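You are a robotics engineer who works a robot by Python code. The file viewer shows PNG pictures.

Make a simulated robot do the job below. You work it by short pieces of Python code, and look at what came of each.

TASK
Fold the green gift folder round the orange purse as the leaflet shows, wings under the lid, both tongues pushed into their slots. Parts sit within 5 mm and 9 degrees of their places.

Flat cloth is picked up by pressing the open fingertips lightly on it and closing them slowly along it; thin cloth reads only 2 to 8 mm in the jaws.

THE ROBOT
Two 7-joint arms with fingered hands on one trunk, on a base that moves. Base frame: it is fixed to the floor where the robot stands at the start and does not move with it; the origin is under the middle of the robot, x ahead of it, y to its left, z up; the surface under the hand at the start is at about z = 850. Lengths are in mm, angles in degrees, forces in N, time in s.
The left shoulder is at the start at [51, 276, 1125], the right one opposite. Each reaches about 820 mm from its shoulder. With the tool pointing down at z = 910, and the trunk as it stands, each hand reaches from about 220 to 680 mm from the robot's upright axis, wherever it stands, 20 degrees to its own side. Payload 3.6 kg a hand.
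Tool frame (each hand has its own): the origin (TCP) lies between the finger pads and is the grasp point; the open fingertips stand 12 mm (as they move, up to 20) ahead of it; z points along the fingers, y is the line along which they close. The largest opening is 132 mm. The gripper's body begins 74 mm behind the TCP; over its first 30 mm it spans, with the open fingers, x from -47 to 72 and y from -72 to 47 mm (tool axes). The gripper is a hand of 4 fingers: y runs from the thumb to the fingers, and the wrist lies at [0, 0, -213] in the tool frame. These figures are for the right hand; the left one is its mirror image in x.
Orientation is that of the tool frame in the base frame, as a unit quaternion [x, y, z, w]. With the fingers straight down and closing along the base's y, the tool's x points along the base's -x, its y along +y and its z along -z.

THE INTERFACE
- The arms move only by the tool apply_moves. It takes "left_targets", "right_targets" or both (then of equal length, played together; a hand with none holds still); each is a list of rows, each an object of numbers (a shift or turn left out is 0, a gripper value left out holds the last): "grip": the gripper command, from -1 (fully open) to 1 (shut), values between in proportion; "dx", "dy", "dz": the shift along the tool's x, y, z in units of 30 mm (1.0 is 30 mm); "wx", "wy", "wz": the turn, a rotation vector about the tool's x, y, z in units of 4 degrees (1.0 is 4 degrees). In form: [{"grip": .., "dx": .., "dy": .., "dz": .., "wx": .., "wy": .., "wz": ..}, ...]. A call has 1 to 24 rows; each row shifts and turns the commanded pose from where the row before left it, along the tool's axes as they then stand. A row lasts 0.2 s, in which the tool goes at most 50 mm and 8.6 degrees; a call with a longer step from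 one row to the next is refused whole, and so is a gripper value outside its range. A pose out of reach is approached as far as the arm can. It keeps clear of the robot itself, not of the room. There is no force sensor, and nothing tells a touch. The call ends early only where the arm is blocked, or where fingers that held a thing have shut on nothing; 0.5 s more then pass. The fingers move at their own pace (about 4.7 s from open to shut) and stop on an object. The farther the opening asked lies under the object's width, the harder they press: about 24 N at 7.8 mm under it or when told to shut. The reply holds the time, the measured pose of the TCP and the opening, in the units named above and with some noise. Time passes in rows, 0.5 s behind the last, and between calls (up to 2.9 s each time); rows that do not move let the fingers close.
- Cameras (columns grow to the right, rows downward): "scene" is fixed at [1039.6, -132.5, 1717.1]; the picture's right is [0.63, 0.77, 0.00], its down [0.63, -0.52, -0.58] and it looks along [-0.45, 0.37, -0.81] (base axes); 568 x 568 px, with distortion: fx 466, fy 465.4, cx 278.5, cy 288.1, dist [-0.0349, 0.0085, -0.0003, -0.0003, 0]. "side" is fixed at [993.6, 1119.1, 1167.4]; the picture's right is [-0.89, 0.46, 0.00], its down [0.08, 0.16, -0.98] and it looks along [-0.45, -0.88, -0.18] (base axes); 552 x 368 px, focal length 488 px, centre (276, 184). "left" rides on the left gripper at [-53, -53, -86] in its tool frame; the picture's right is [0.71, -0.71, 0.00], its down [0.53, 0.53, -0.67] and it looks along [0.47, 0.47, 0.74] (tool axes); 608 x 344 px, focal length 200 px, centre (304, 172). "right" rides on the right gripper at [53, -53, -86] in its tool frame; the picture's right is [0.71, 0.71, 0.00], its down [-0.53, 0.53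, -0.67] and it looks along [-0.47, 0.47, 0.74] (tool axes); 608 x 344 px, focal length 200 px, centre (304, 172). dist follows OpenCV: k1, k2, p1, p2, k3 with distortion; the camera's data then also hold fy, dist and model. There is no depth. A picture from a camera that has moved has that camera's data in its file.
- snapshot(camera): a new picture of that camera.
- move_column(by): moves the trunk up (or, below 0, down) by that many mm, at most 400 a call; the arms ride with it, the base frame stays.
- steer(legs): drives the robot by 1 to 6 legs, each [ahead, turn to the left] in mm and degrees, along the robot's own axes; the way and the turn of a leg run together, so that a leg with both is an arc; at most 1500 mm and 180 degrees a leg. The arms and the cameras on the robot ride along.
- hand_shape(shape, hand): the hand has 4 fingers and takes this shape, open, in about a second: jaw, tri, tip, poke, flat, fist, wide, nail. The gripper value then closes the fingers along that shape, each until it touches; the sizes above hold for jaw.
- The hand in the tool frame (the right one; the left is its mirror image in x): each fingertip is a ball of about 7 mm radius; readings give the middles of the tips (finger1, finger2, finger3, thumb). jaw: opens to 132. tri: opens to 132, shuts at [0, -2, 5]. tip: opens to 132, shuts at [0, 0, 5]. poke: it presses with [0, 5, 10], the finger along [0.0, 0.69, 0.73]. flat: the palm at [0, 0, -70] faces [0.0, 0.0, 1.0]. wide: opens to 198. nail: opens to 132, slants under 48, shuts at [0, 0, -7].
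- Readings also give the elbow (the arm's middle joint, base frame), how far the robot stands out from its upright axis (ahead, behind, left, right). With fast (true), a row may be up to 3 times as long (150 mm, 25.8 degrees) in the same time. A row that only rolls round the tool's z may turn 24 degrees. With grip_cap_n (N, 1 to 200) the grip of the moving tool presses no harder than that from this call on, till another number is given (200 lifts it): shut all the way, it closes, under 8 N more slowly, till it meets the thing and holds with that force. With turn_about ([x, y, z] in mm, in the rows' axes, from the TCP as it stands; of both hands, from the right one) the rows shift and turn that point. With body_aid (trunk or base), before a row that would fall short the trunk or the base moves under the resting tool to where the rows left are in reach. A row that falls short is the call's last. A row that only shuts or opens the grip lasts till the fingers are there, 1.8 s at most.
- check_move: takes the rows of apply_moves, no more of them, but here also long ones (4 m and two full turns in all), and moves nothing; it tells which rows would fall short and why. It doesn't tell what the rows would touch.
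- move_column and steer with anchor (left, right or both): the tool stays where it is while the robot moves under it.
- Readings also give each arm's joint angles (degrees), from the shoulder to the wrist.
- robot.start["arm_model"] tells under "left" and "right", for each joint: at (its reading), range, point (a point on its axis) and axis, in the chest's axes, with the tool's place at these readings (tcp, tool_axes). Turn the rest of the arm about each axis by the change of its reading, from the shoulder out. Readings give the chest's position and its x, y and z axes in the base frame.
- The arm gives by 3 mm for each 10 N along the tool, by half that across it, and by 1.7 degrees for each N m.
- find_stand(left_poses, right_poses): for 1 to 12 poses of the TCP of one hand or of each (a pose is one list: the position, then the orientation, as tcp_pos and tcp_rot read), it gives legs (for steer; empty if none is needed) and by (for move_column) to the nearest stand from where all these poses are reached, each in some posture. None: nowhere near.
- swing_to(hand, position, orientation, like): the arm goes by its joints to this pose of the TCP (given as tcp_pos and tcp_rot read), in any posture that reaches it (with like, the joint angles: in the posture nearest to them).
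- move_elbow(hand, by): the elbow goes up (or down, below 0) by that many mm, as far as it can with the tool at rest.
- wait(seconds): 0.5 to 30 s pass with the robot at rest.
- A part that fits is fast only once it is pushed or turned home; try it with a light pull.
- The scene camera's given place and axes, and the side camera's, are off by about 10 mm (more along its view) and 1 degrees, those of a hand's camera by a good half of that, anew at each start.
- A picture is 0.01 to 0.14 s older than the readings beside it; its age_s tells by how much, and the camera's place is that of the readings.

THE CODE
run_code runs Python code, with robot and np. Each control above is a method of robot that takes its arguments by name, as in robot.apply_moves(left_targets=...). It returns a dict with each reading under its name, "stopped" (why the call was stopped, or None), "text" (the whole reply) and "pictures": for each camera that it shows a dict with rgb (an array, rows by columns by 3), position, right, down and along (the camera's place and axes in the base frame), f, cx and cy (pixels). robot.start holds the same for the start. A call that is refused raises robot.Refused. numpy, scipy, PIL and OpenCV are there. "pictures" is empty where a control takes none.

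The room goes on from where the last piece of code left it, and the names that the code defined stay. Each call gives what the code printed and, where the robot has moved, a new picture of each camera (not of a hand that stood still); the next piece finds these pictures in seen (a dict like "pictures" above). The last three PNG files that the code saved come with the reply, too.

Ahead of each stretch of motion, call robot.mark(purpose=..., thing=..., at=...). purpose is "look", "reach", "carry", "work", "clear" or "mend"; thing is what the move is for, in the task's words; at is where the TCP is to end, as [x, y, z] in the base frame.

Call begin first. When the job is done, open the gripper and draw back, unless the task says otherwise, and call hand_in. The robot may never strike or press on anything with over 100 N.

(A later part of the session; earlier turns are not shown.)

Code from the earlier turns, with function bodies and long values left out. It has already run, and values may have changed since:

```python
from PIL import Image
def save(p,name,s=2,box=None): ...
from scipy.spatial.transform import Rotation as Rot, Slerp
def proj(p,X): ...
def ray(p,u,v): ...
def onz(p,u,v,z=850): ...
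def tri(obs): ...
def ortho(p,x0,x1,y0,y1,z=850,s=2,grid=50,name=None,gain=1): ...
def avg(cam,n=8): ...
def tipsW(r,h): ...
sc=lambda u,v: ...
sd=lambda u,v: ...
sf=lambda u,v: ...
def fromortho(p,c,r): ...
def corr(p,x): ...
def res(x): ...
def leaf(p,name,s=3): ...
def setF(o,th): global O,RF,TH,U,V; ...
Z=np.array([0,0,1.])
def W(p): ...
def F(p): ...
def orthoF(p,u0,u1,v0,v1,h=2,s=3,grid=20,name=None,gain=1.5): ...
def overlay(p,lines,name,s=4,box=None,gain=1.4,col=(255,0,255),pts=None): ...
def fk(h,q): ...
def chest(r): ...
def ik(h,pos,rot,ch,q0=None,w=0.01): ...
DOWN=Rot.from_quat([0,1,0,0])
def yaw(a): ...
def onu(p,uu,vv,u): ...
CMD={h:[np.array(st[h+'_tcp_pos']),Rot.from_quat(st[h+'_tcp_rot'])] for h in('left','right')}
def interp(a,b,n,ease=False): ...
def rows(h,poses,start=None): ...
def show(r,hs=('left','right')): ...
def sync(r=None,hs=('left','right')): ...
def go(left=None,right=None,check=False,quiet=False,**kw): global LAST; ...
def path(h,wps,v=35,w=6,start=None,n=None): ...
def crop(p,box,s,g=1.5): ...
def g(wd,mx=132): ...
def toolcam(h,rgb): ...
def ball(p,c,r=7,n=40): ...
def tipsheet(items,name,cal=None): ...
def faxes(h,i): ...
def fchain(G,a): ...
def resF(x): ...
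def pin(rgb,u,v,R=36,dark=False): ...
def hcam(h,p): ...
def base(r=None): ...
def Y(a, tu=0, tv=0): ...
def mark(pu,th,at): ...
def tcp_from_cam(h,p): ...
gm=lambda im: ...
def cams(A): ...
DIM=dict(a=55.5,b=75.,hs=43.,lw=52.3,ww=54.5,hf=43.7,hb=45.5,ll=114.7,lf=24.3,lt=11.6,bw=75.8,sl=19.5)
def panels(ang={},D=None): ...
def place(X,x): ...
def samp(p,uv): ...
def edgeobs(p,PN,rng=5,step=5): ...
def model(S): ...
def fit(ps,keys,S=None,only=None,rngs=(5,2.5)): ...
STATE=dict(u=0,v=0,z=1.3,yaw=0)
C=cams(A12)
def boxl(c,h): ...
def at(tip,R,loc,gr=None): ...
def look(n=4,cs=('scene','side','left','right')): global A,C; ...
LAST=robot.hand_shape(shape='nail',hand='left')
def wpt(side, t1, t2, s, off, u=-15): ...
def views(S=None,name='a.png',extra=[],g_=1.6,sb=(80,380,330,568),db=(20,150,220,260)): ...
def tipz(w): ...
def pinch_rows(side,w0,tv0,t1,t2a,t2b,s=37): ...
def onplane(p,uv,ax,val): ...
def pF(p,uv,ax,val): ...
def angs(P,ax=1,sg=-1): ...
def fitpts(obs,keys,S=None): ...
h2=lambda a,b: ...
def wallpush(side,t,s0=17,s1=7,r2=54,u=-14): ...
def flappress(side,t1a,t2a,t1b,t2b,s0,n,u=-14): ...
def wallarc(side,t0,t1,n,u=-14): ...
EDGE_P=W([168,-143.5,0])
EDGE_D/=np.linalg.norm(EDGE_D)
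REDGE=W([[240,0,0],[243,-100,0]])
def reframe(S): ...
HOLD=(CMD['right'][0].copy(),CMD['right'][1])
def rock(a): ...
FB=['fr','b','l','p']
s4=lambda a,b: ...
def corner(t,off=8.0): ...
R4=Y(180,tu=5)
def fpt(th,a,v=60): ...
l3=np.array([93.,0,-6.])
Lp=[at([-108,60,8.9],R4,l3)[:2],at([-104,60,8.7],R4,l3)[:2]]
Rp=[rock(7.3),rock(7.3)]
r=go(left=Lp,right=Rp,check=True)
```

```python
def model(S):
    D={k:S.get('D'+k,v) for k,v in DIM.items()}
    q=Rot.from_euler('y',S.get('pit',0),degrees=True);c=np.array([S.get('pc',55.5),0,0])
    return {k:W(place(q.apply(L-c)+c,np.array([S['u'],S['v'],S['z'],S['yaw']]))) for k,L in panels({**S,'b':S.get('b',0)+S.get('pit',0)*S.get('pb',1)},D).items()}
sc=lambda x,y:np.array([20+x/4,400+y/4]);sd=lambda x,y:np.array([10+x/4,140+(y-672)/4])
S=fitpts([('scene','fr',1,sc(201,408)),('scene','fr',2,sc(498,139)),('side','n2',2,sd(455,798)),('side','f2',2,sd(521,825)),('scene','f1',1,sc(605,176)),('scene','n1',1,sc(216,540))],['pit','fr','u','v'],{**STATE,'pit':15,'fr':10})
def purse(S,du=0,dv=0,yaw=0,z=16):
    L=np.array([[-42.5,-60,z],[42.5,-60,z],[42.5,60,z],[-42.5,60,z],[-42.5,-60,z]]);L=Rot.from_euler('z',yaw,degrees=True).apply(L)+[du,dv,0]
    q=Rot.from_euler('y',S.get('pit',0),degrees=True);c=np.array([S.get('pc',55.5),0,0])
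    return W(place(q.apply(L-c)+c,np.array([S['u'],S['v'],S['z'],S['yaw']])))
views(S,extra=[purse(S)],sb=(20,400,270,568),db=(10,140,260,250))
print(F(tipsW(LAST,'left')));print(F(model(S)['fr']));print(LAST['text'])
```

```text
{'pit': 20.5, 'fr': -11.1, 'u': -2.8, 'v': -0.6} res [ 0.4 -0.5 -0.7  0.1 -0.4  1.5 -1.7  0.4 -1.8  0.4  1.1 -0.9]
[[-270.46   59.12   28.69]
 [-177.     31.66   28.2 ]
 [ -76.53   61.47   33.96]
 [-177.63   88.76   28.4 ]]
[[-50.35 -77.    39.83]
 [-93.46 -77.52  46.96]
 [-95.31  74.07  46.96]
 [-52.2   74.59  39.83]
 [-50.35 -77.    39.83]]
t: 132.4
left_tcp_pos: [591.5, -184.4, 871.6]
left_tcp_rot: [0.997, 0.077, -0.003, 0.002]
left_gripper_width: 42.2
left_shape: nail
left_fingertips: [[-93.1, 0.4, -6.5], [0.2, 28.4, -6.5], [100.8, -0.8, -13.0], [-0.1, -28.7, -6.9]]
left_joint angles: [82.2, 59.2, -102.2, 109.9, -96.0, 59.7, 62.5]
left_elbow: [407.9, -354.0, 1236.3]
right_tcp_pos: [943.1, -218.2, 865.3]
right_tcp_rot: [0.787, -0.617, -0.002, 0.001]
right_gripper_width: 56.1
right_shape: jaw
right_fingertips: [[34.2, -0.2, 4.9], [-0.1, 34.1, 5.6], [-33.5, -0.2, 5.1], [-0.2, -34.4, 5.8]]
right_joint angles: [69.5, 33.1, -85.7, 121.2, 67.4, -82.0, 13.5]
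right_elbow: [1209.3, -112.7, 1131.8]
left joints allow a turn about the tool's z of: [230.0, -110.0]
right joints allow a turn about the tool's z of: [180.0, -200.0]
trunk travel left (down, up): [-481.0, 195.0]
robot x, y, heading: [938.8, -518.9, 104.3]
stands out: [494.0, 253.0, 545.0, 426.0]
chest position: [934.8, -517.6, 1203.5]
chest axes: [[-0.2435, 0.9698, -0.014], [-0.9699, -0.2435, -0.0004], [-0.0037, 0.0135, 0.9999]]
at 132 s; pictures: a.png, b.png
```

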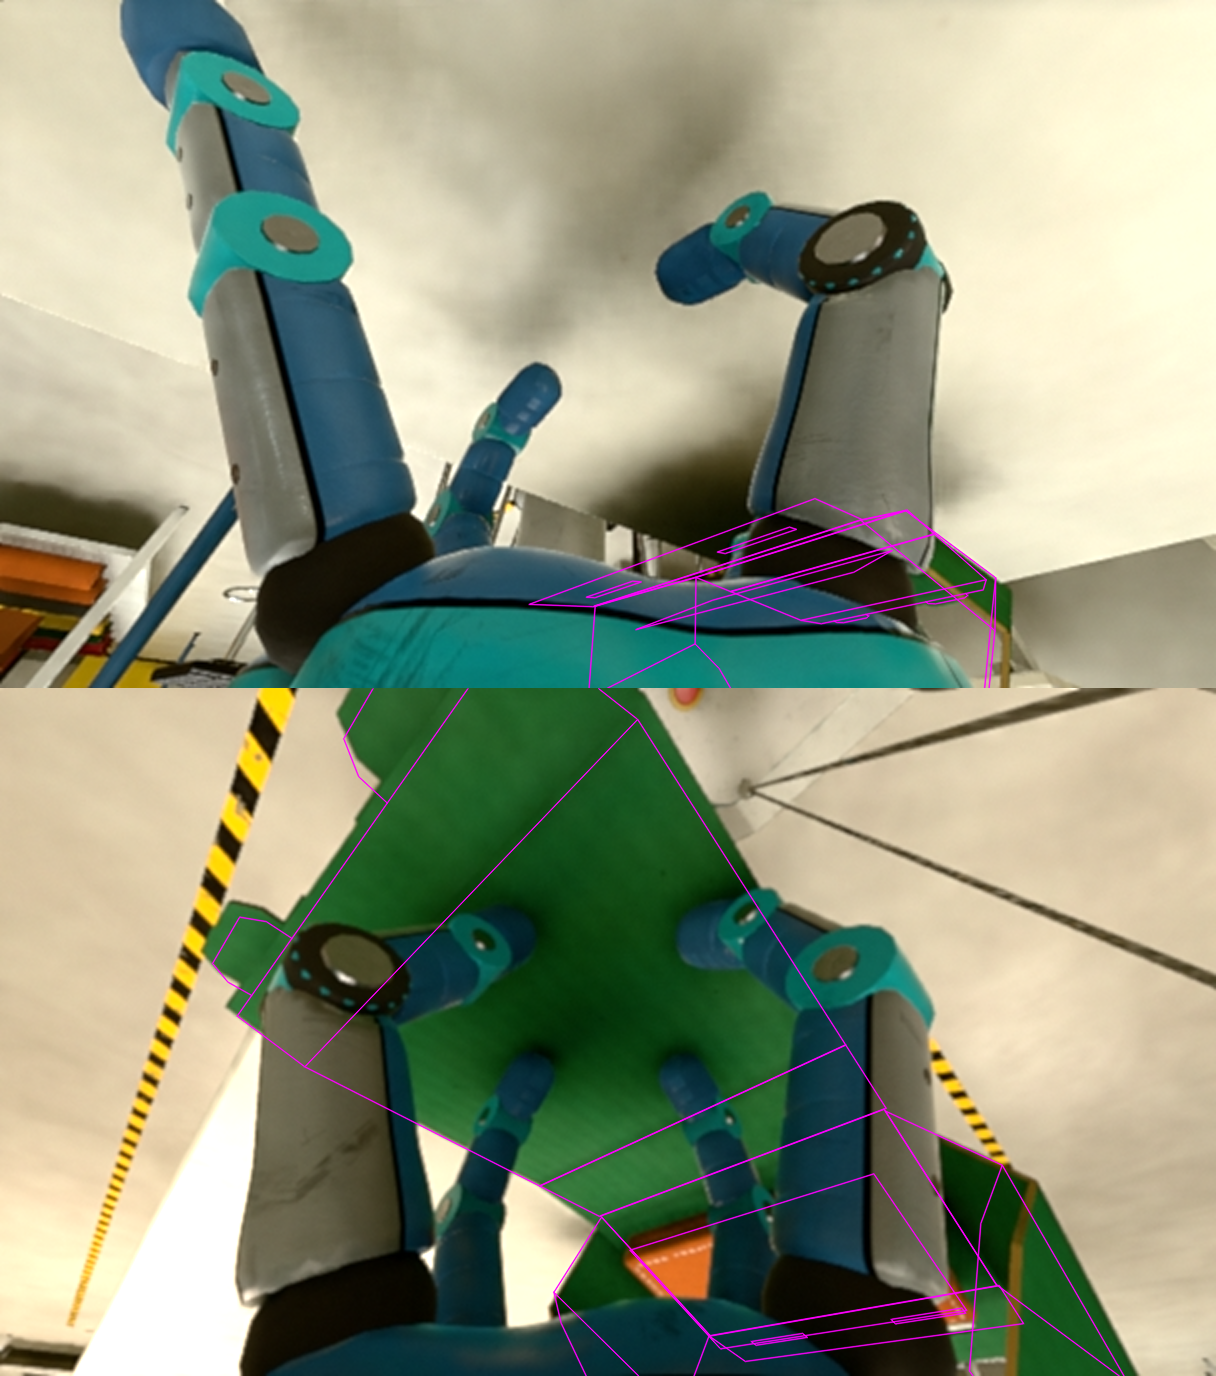

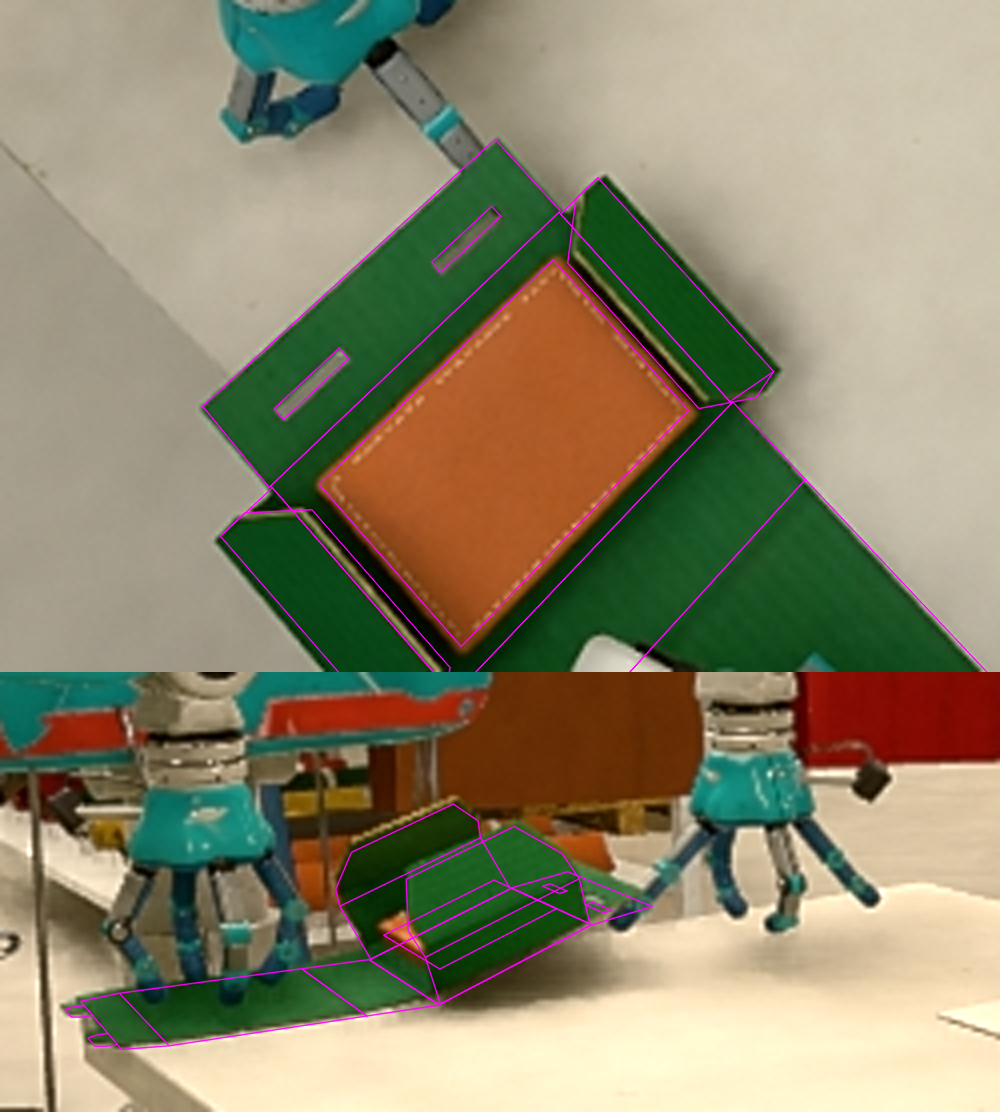

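```python
l3o=np.array([100.8,0,-13.])
R6=Y(180,tu=6)
Lp=path('left',[at([-94,60,11.5],R6,l3o)],n=5)
Rp=[HOLD]*5
H2=(HOLD[0]+RF.apply([0,100,0]),HOLD[1])
Lp+=interp(Lp[-1],at([-94,130,11.5],R6,l3o),9,ease=True);Rp+=interp(HOLD,H2,9,ease=True)
mark('mend','green gift folder',H2[0])
r=go(left=Lp,right=Rp,check=True)
if 'every row' in r['text']:
    go(left=Lp,right=Rp);look(3);S={**STATE,'v':82,'pit':10,'fr':0};views(S,sb=(40,380,330,568),db=(10,140,260,260))
```

```text
every row is in reach
left fingertips at the last pose, as now bent (base frame): [[474.0, -131.0, 874.0], [569.0, -145.0, 865.0], [664.0, -103.0, 861.0], [561.0, -89.0, 865.0]]
right fingertips at the last pose, as now bent (base frame): [[937.0, -152.0, 857.0], [896.0, -126.0, 857.0], [921.0, -85.0, 857.0], [963.0, -110.0, 857.0]]
t 135.7 stopped None
left F [-194.86  129.28    8.4 ] err [ 0.74 -0.72 -0.71] [ 0.11 -0.03  0.22] w 42.2 q [82.3, 50.1, -102.2, 91.2, -92.3, 63.5, 53.1] 
   tips [[-93.1, 0.4, -6.5], [0.2, 28.4, -6.5], [94.8, 0.3, -8.9], [-0.1, -28.7, -6.9]]
right F [165.13  74.06  14.9 ] err [-0.12 -1.22  3.9 ] [0.09 0.24 0.06] w 56.6 q [71.6, 34.4, -82.5, 103.3, 74.1, -78.3, -5.7] 
   tips [[36.0, -0.1, 5.2], [0.2, 34.6, 5.0], [-37.1, 0.7, 4.2], [-0.1, -33.9, 5.2]]
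at 136 s; pictures: scene, right, left, side, a.png, b.png
```

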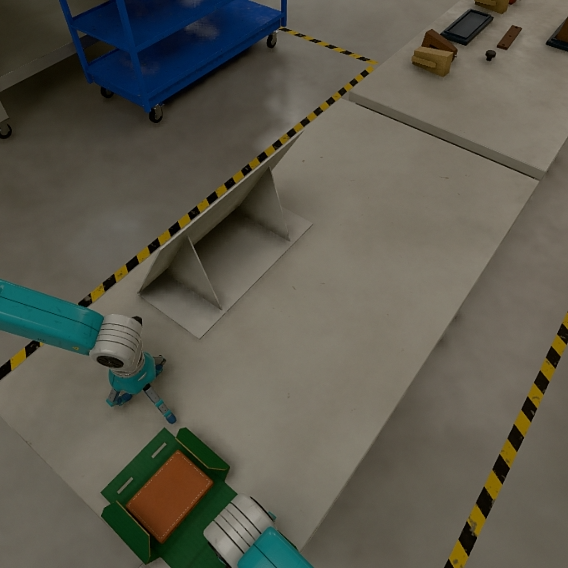

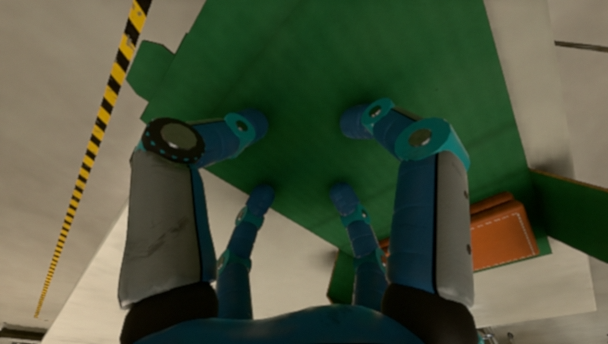

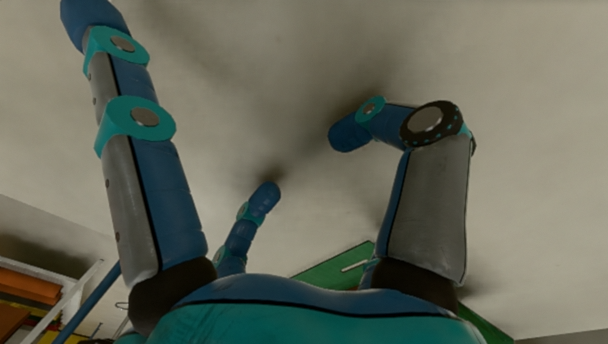

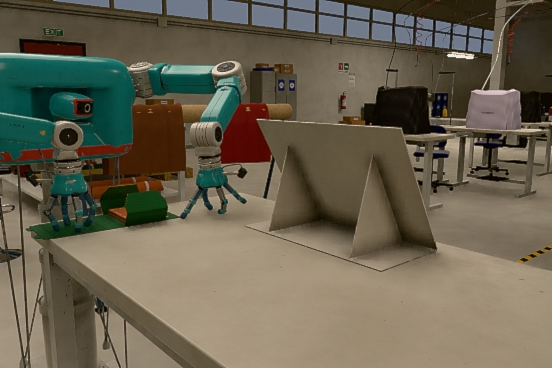

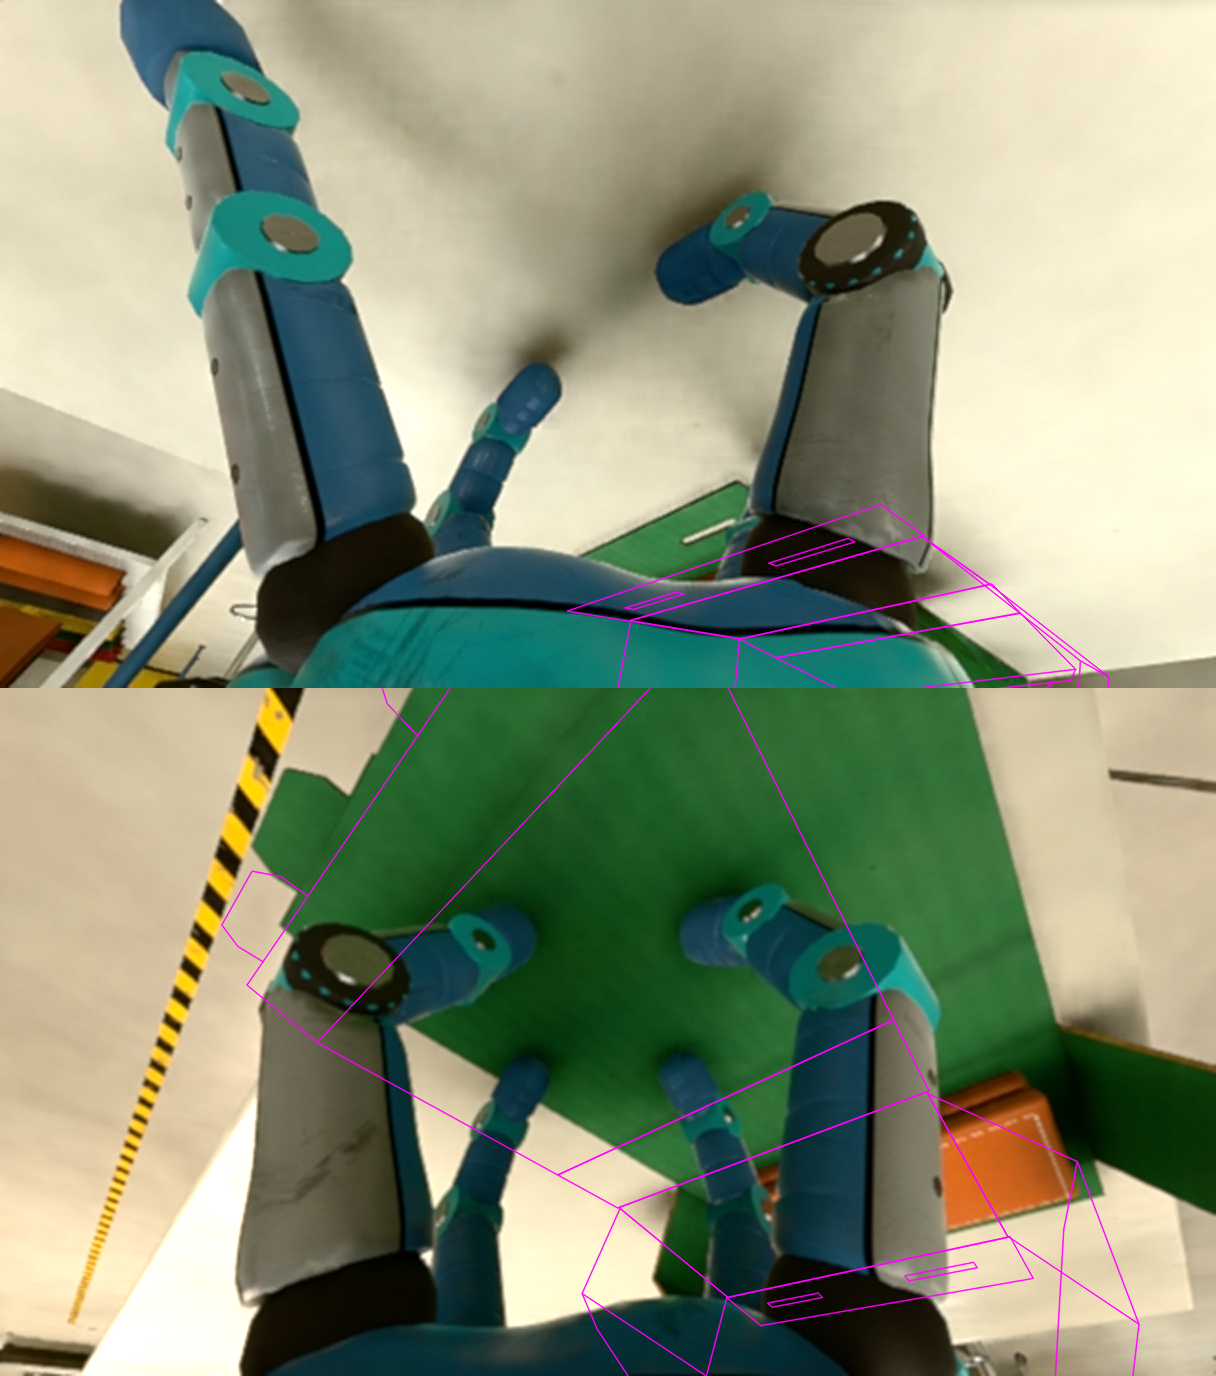

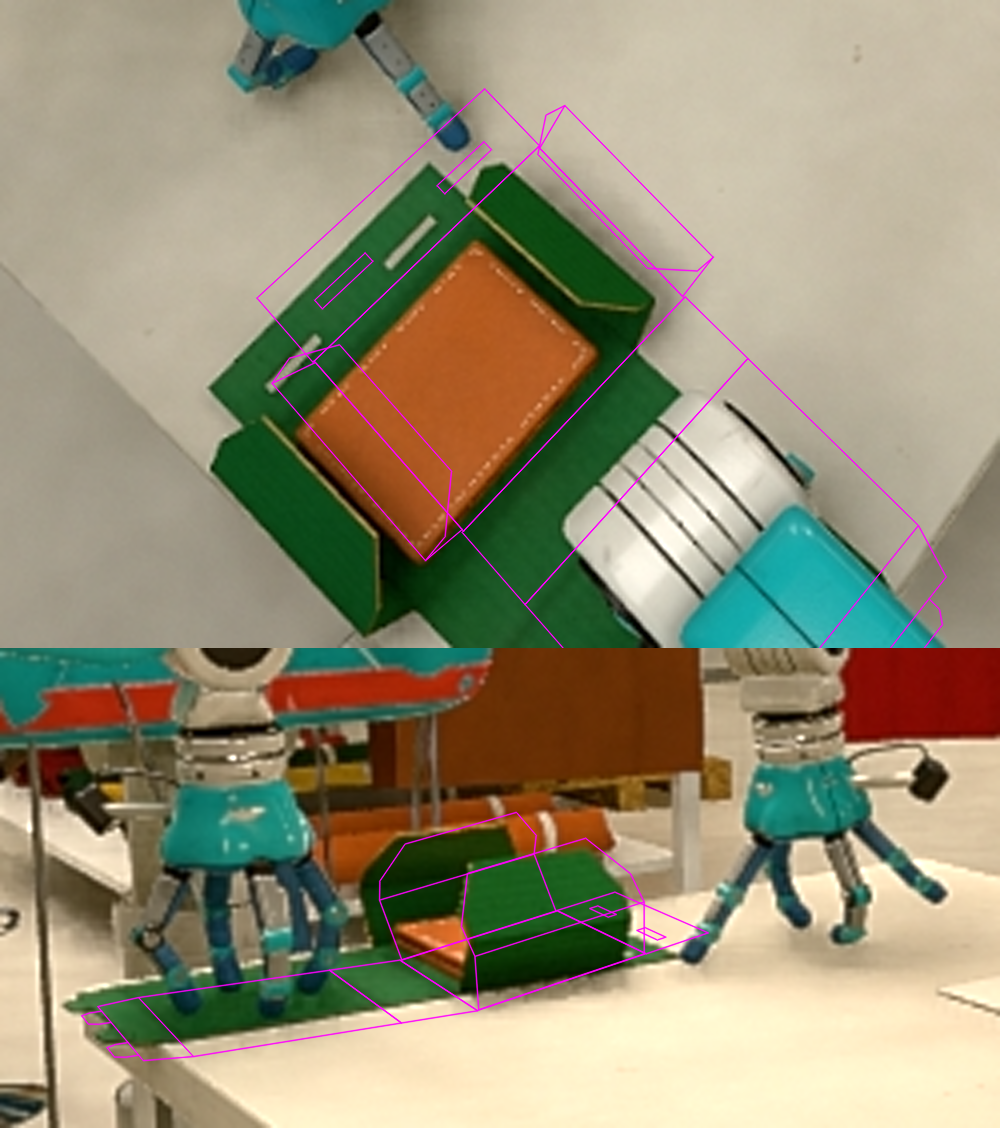

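```python
k=1000/290
sc=lambda x,y:np.array([40+x/k,380+y/k]);sd=lambda x,y:np.array([10+x/4,140+(y-648)/4])
hl=lambda x,y:np.array([x/2,y/2]);hr=lambda x,y:np.array([x/2,(y-688)/2])
S=fitpts([('scene','fr',1,sc(208,388)),('scene','fr',2,sc(429,163)),('left','fr',2,hl(739,481)),('scene','base',2,sc(638,352)),('right','p',2,hr(280,925)),('right','base',1,hr(1058,1024)),('right','fr',1,hr(1104,1194))],['pit','u','v','yaw'],{**STATE,'pit':2,'fr':0,'v':35})
S=fit([C['scene'],C['left'],C['right']],['pit','u','v','yaw'],S,only=FB)
views(S,extra=[purse(S)],sb=(40,380,330,568),db=(60,180,220,250))
print(F(model(S)['fr']));print(F(tipsW(LAST,'left')))
Image.fromarray(np.vstack([crop(C['side'],(90,185,215,235),8),crop(C['left'],(280,225,405,290),8)])).save('c.png')
```

```text
{'pit': -0.2, 'u': 6.0, 'v': 40.2, 'yaw': 3.7} res [-0.7  1.1 -0.6  1.2 -1.5  0.9 -1.8  1.6  0.2 -1.3 -2.3  1.6 -0.6  0.2]
{'pit': -0.48, 'u': 4.94, 'v': 39.63, 'yaw': 3.79} [46, 46, 56] med 0.47
[[-45.42 -39.68   0.07]
 [-89.02 -42.57  -0.3 ]
 [-99.05 108.7   -0.3 ]
 [-55.45 111.59   0.07]
 [-45.42 -39.68   0.07]]
[[-286.78  128.49   24.55]
 [-193.88  100.87   14.79]
 [ -99.65  129.35    7.39]
 [-194.36  157.97   15.33]]
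at 136 s; pictures: a.png, b.png, c.png
```

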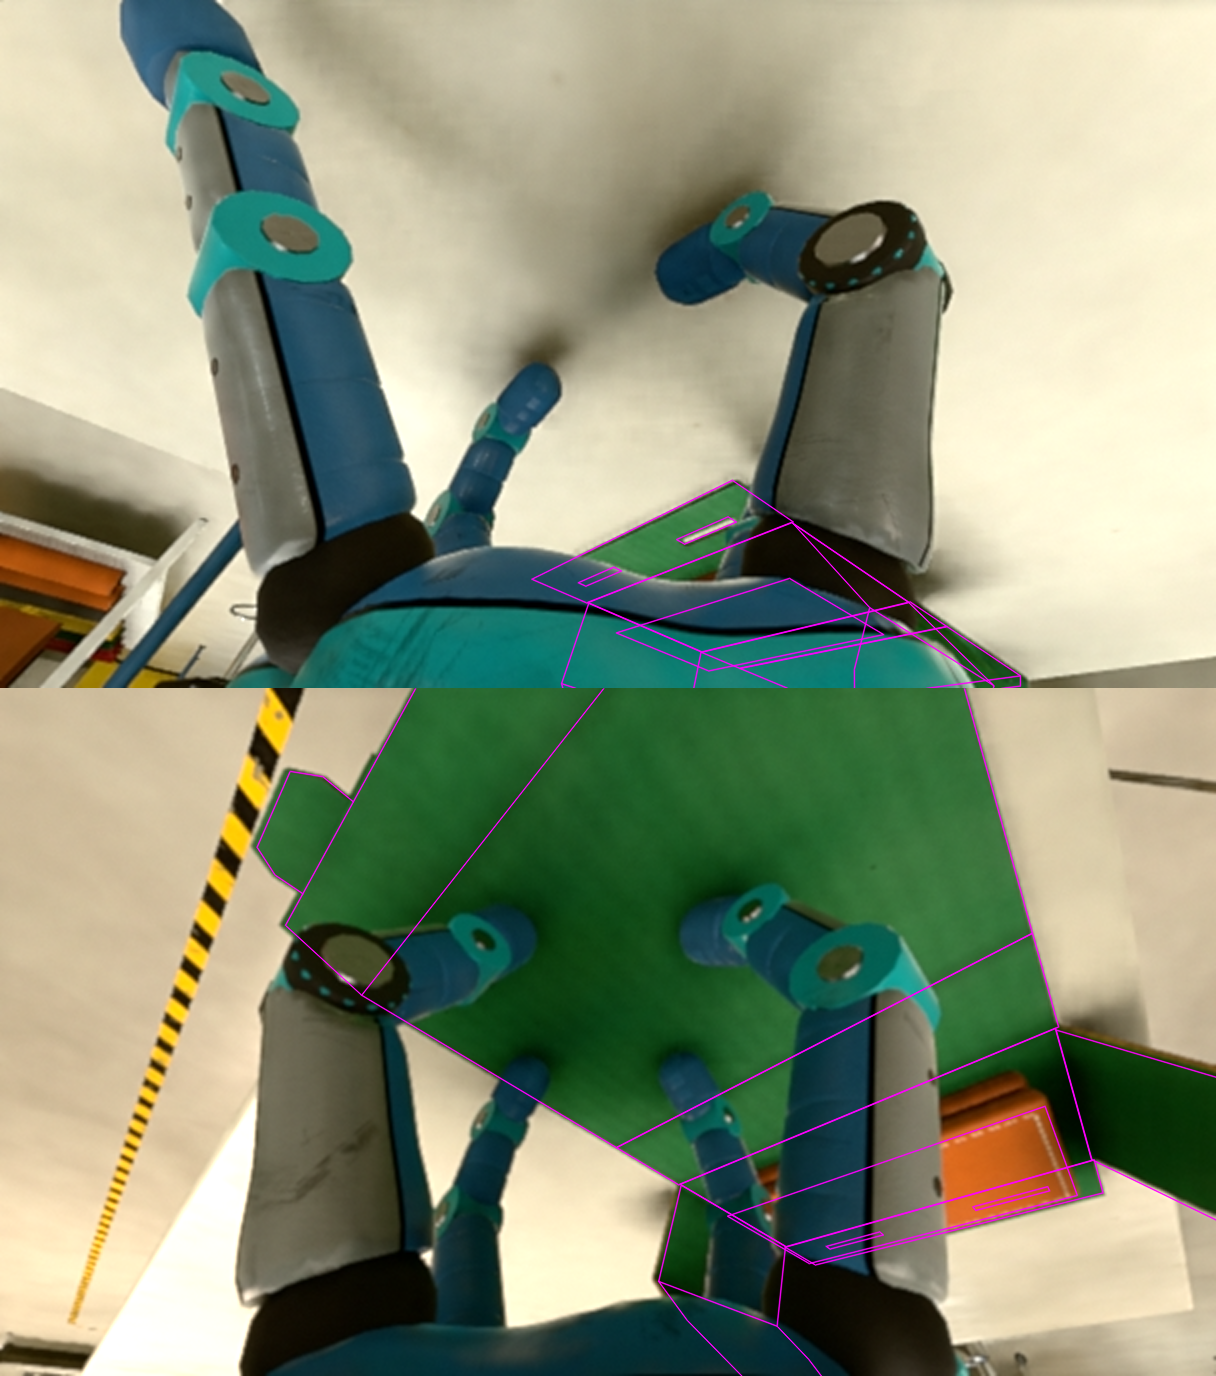

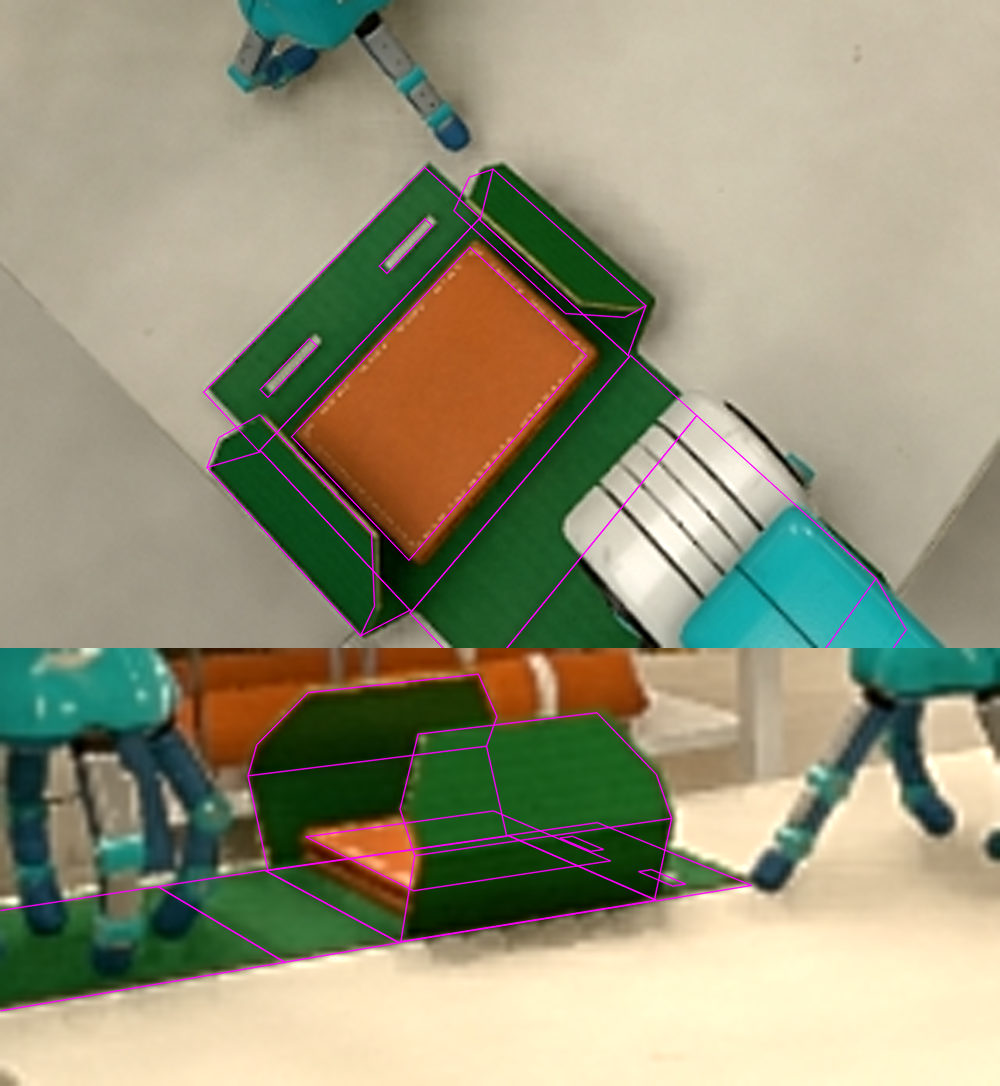

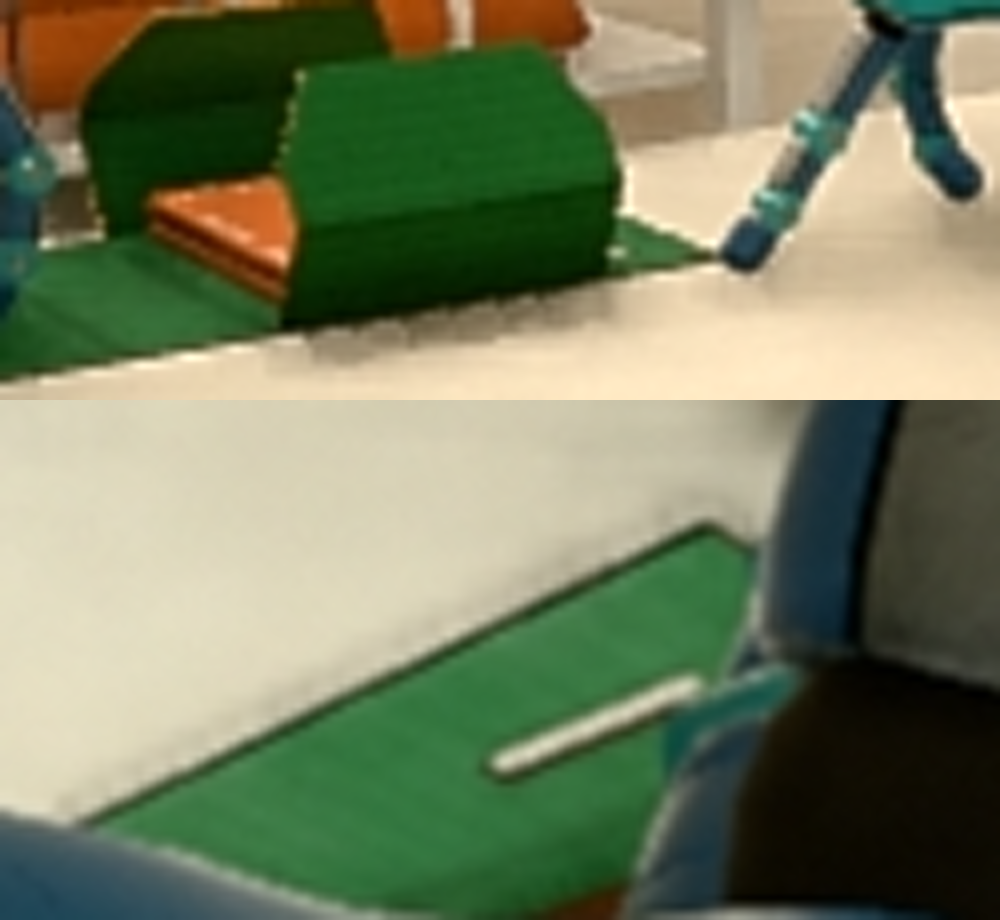

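```python
S.update(pit=0,u=5.2,v=40);reframe(S);STATE['fr']=0
e0=F(EDGE_P);ed=RF.inv().apply(EDGE_D);ev=lambda u:(F(EDGE_P)+RF.inv().apply(EDGE_D)*(u-F(EDGE_P)[0])/RF.inv().apply(EDGE_D)[0])[1]
print('edge',ev(-95),ev(0),ev(200),F(np.array(REDGE)),'robot',F(np.array([938.8,-518.9,850])))
print('edge seen',[pF(C['scene'],sc(*q),2,0) for q in[(20,280),(190,455)]],[pF(C['right'],hr(*q),2,0) for q in[(1100,720),(1190,1300)]])
for h in CMD: print(h,F(CMD[h][0]),(RF.inv()*CMD[h][1]*DOWN.inv()).as_euler('zyx',degrees=True))
Rq=Y(122)
Lp=path('left',[at([-80,108,20],Y(160),l3),at([-45,112,16],Y(132),l3),at([-32,99,11],Rq,l3)],n=10)
Lp+=interp(Lp[-1],at([-29,56,11],Rq,l3),6,ease=True)
Rp=path('right',[(CMD['right'][0]+Z*22,CMD['right'][1]),(W([125,5,75]),Y(94))],n=12)
Rp=[(p[0],p[1],g(56 if i<2 else max(18,56-5*(i-1)))) for i,p in enumerate(Rp)]
mark('mend','green gift folder',Lp[-1][0])
r=go(left=Lp,right=Rp,check=True)
if 'every row' in r['text']:
    go(left=Lp,right=Rp);look(3);S={**STATE,'v':-28,'yaw':9,'u':2};views(S,sb=(20,380,310,568),db=(10,140,260,260))
```

```text
edge -100.10939726914991 -97.66173578196558 -92.50876422999853 [[227.94  49.53   0.  ]
 [230.52 -50.48   0.  ]] robot [  87.24 -368.7     0.  ]
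edge seen [array([-219.02, -103.52,    0.  ]), array([-80.89, -99.32,   0.  ])] [array([145.41, -94.38,   0.  ]), array([-368.76, -108.22,    0.  ])]
left [-194.41  103.08    9.11] [176.19   5.99   0.4 ]
right [162.03  24.62  11.  ] [91.46  0.   -0.  ]
every row is in reach
left fingertips at the last pose, as now bent (base frame): [[606.0, 5.0, 860.0], [651.0, -82.0, 861.0], [738.0, -130.0, 863.0], [692.0, -42.0, 861.0]]
right fingertips at the last pose, as now bent (base frame): [[907.0, -180.0, 921.0], [863.0, -155.0, 921.0], [886.0, -110.0, 921.0], [929.0, -136.0, 921.0]]
t 139.9 stopped None
left F [-77.54 134.82   2.9 ] err [ 0.75 -0.04 -2.1 ] [0.04 0.25 0.06] w 42.2 q [82.6, 33.7, -97.4, 76.2, -86.4, 64.1, -1.7] 
   tips [[-93.4, 0.2, -7.2], [0.2, 28.4, -6.5], [93.9, 0.1, -7.9], [-0.1, -28.7, -6.9]]
right F [125.27   4.05  75.3 ] err [ 0.27 -0.95  0.3 ] [-0.16  0.01  0.22] w 17.8 q [78.7, 31.3, -79.2, 106.5, 80.7, -83.4, -1.7] 
   tips [[15.0, 0.1, 4.9], [-0.1, 14.9, 5.0], [-15.1, 0.1, 5.5], [0.0, -15.6, 4.8]]
at 140 s; pictures: scene, right, left, side, a.png, b.png
```

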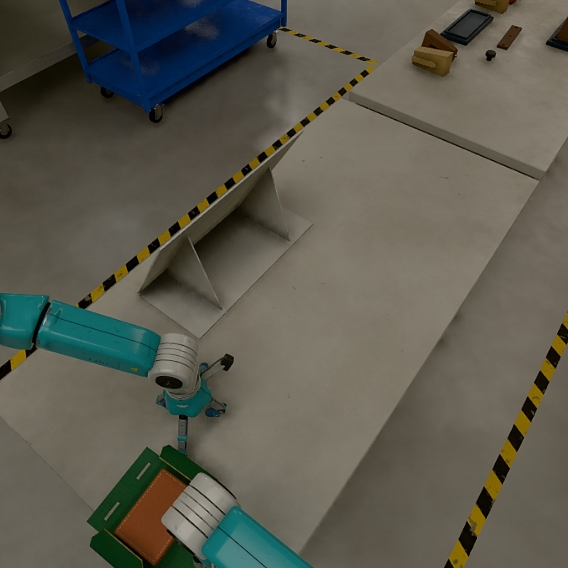

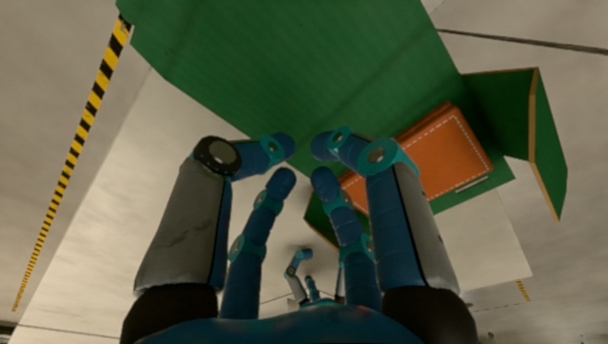

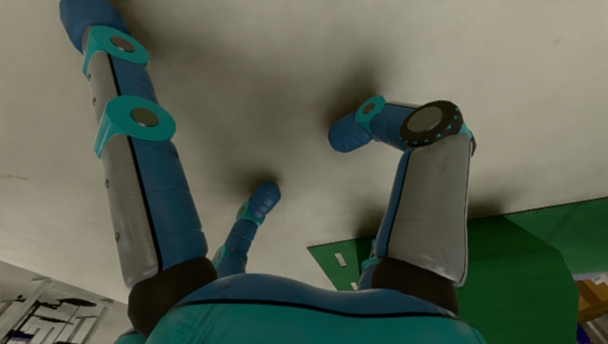

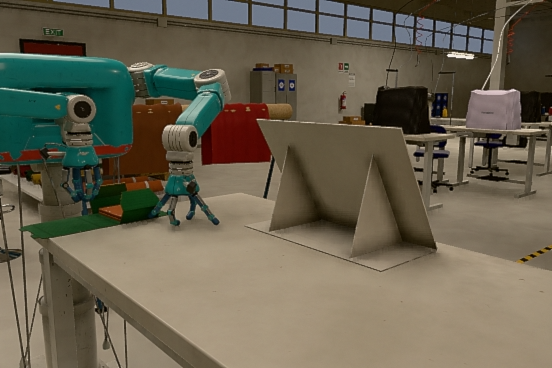

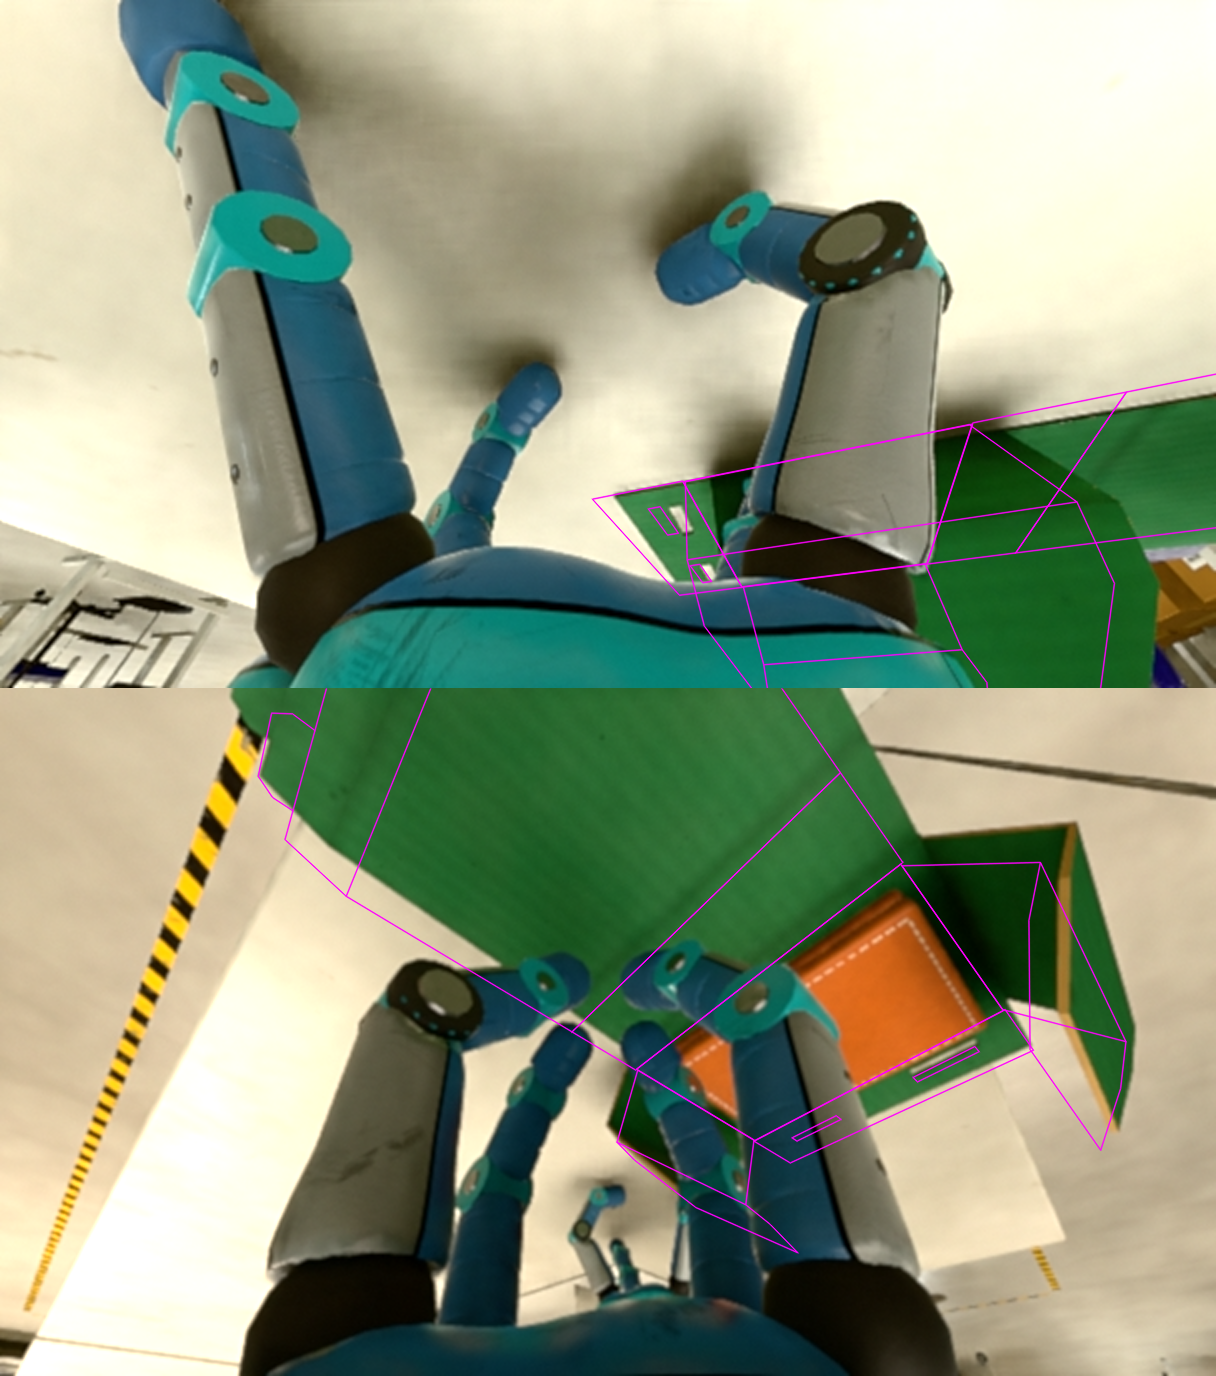

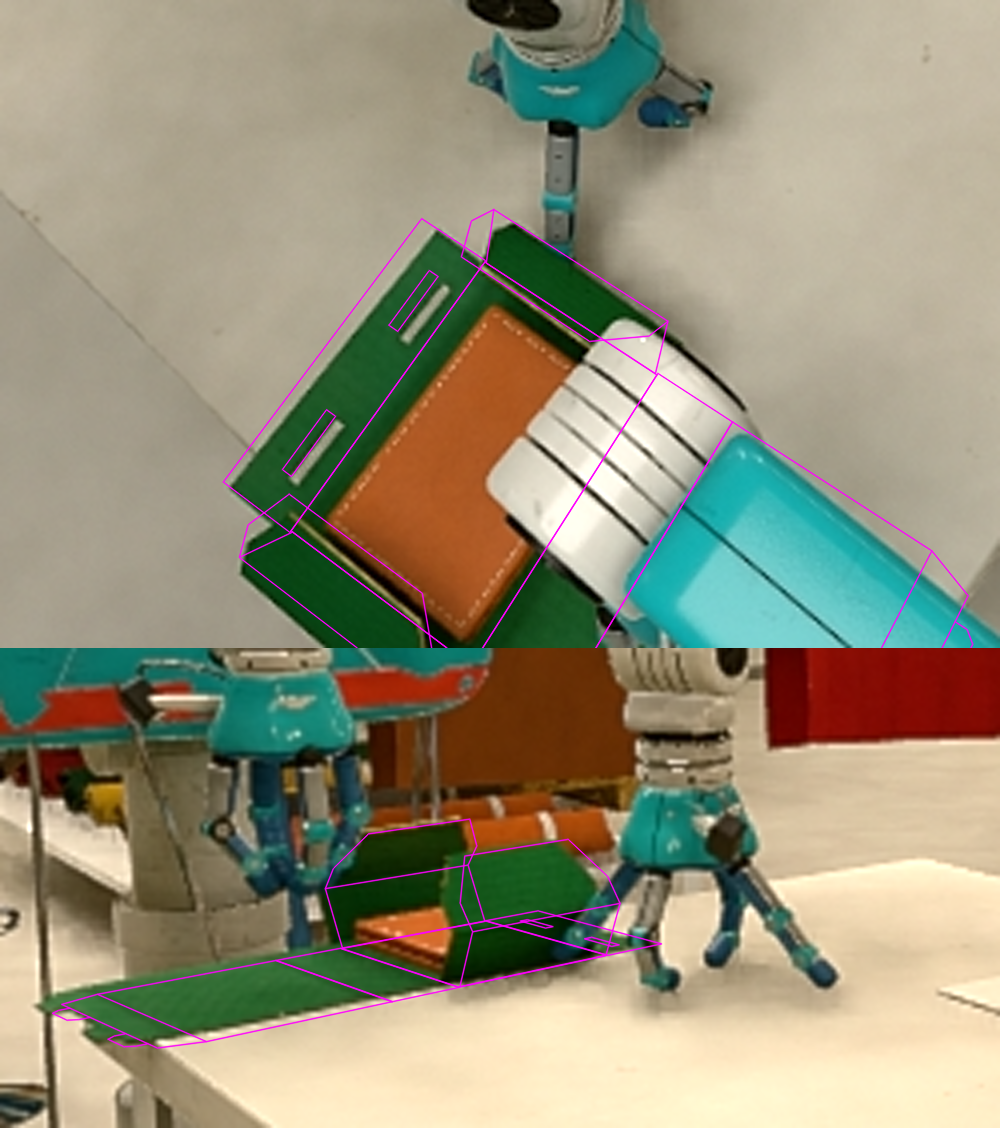

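```python
sc=lambda x,y:np.array([20+x/k,380+y/k])
S=fitpts([('scene','fr',1,sc(230,487)),('scene','fr',2,sc(437,231)),('left','fr',2,hl(614,495)),('right','l',2,hr(330,848)),('right','base',1,hr(920,837)),('right','fr',1,hr(1030,1046))],['u','v','yaw'],S)
S=fit([C['left'],C['right']],['u','v','yaw'],S,only=FB)
S=fit([C['left'],C['right'],C['side']],['n1','n2','f1','f2'],S,only=['n1','n2','f1','f2'])
views(S,extra=[purse(S)],sb=(20,380,310,568),db=(10,140,260,260))
print(F(model(S)['fr']),F(model(S)['p']));print(F(tipsW(LAST,'left')))
```

```text
{'u': 10.2, 'v': -32.4, 'yaw': 6.2} res [-0.6  0.2 -0.1 -0.1  0.6  0.3 -0.3 -0.7 -0.7  1.5  1.3  0.1]
{'u': 9.93, 'v': -32.31, 'yaw': 6.23} [42, 57] med 0.28
{'n1': 61.88, 'n2': 67.93, 'f1': 58.52, 'f2': 69.39} [0, 48, 16] med 0.29
[[ -37.02 -113.68    1.  ]
 [ -80.46 -118.42    1.  ]
 [ -96.9    32.29    1.  ]
 [ -53.46   37.03    1.  ]
 [ -37.02 -113.68    1.  ]] [[232.58 -84.27   1.  ]
 [255.87 -73.68   1.  ]
 [241.16  61.12   1.  ]
 [216.14  66.44   1.  ]]
[[-127.25  213.87   10.37]
 [-101.47  119.57    9.5 ]
 [ -27.74   55.19   10.53]
 [ -53.24  150.14    9.7 ]]
at 140 s; pictures: a.png, b.png
```

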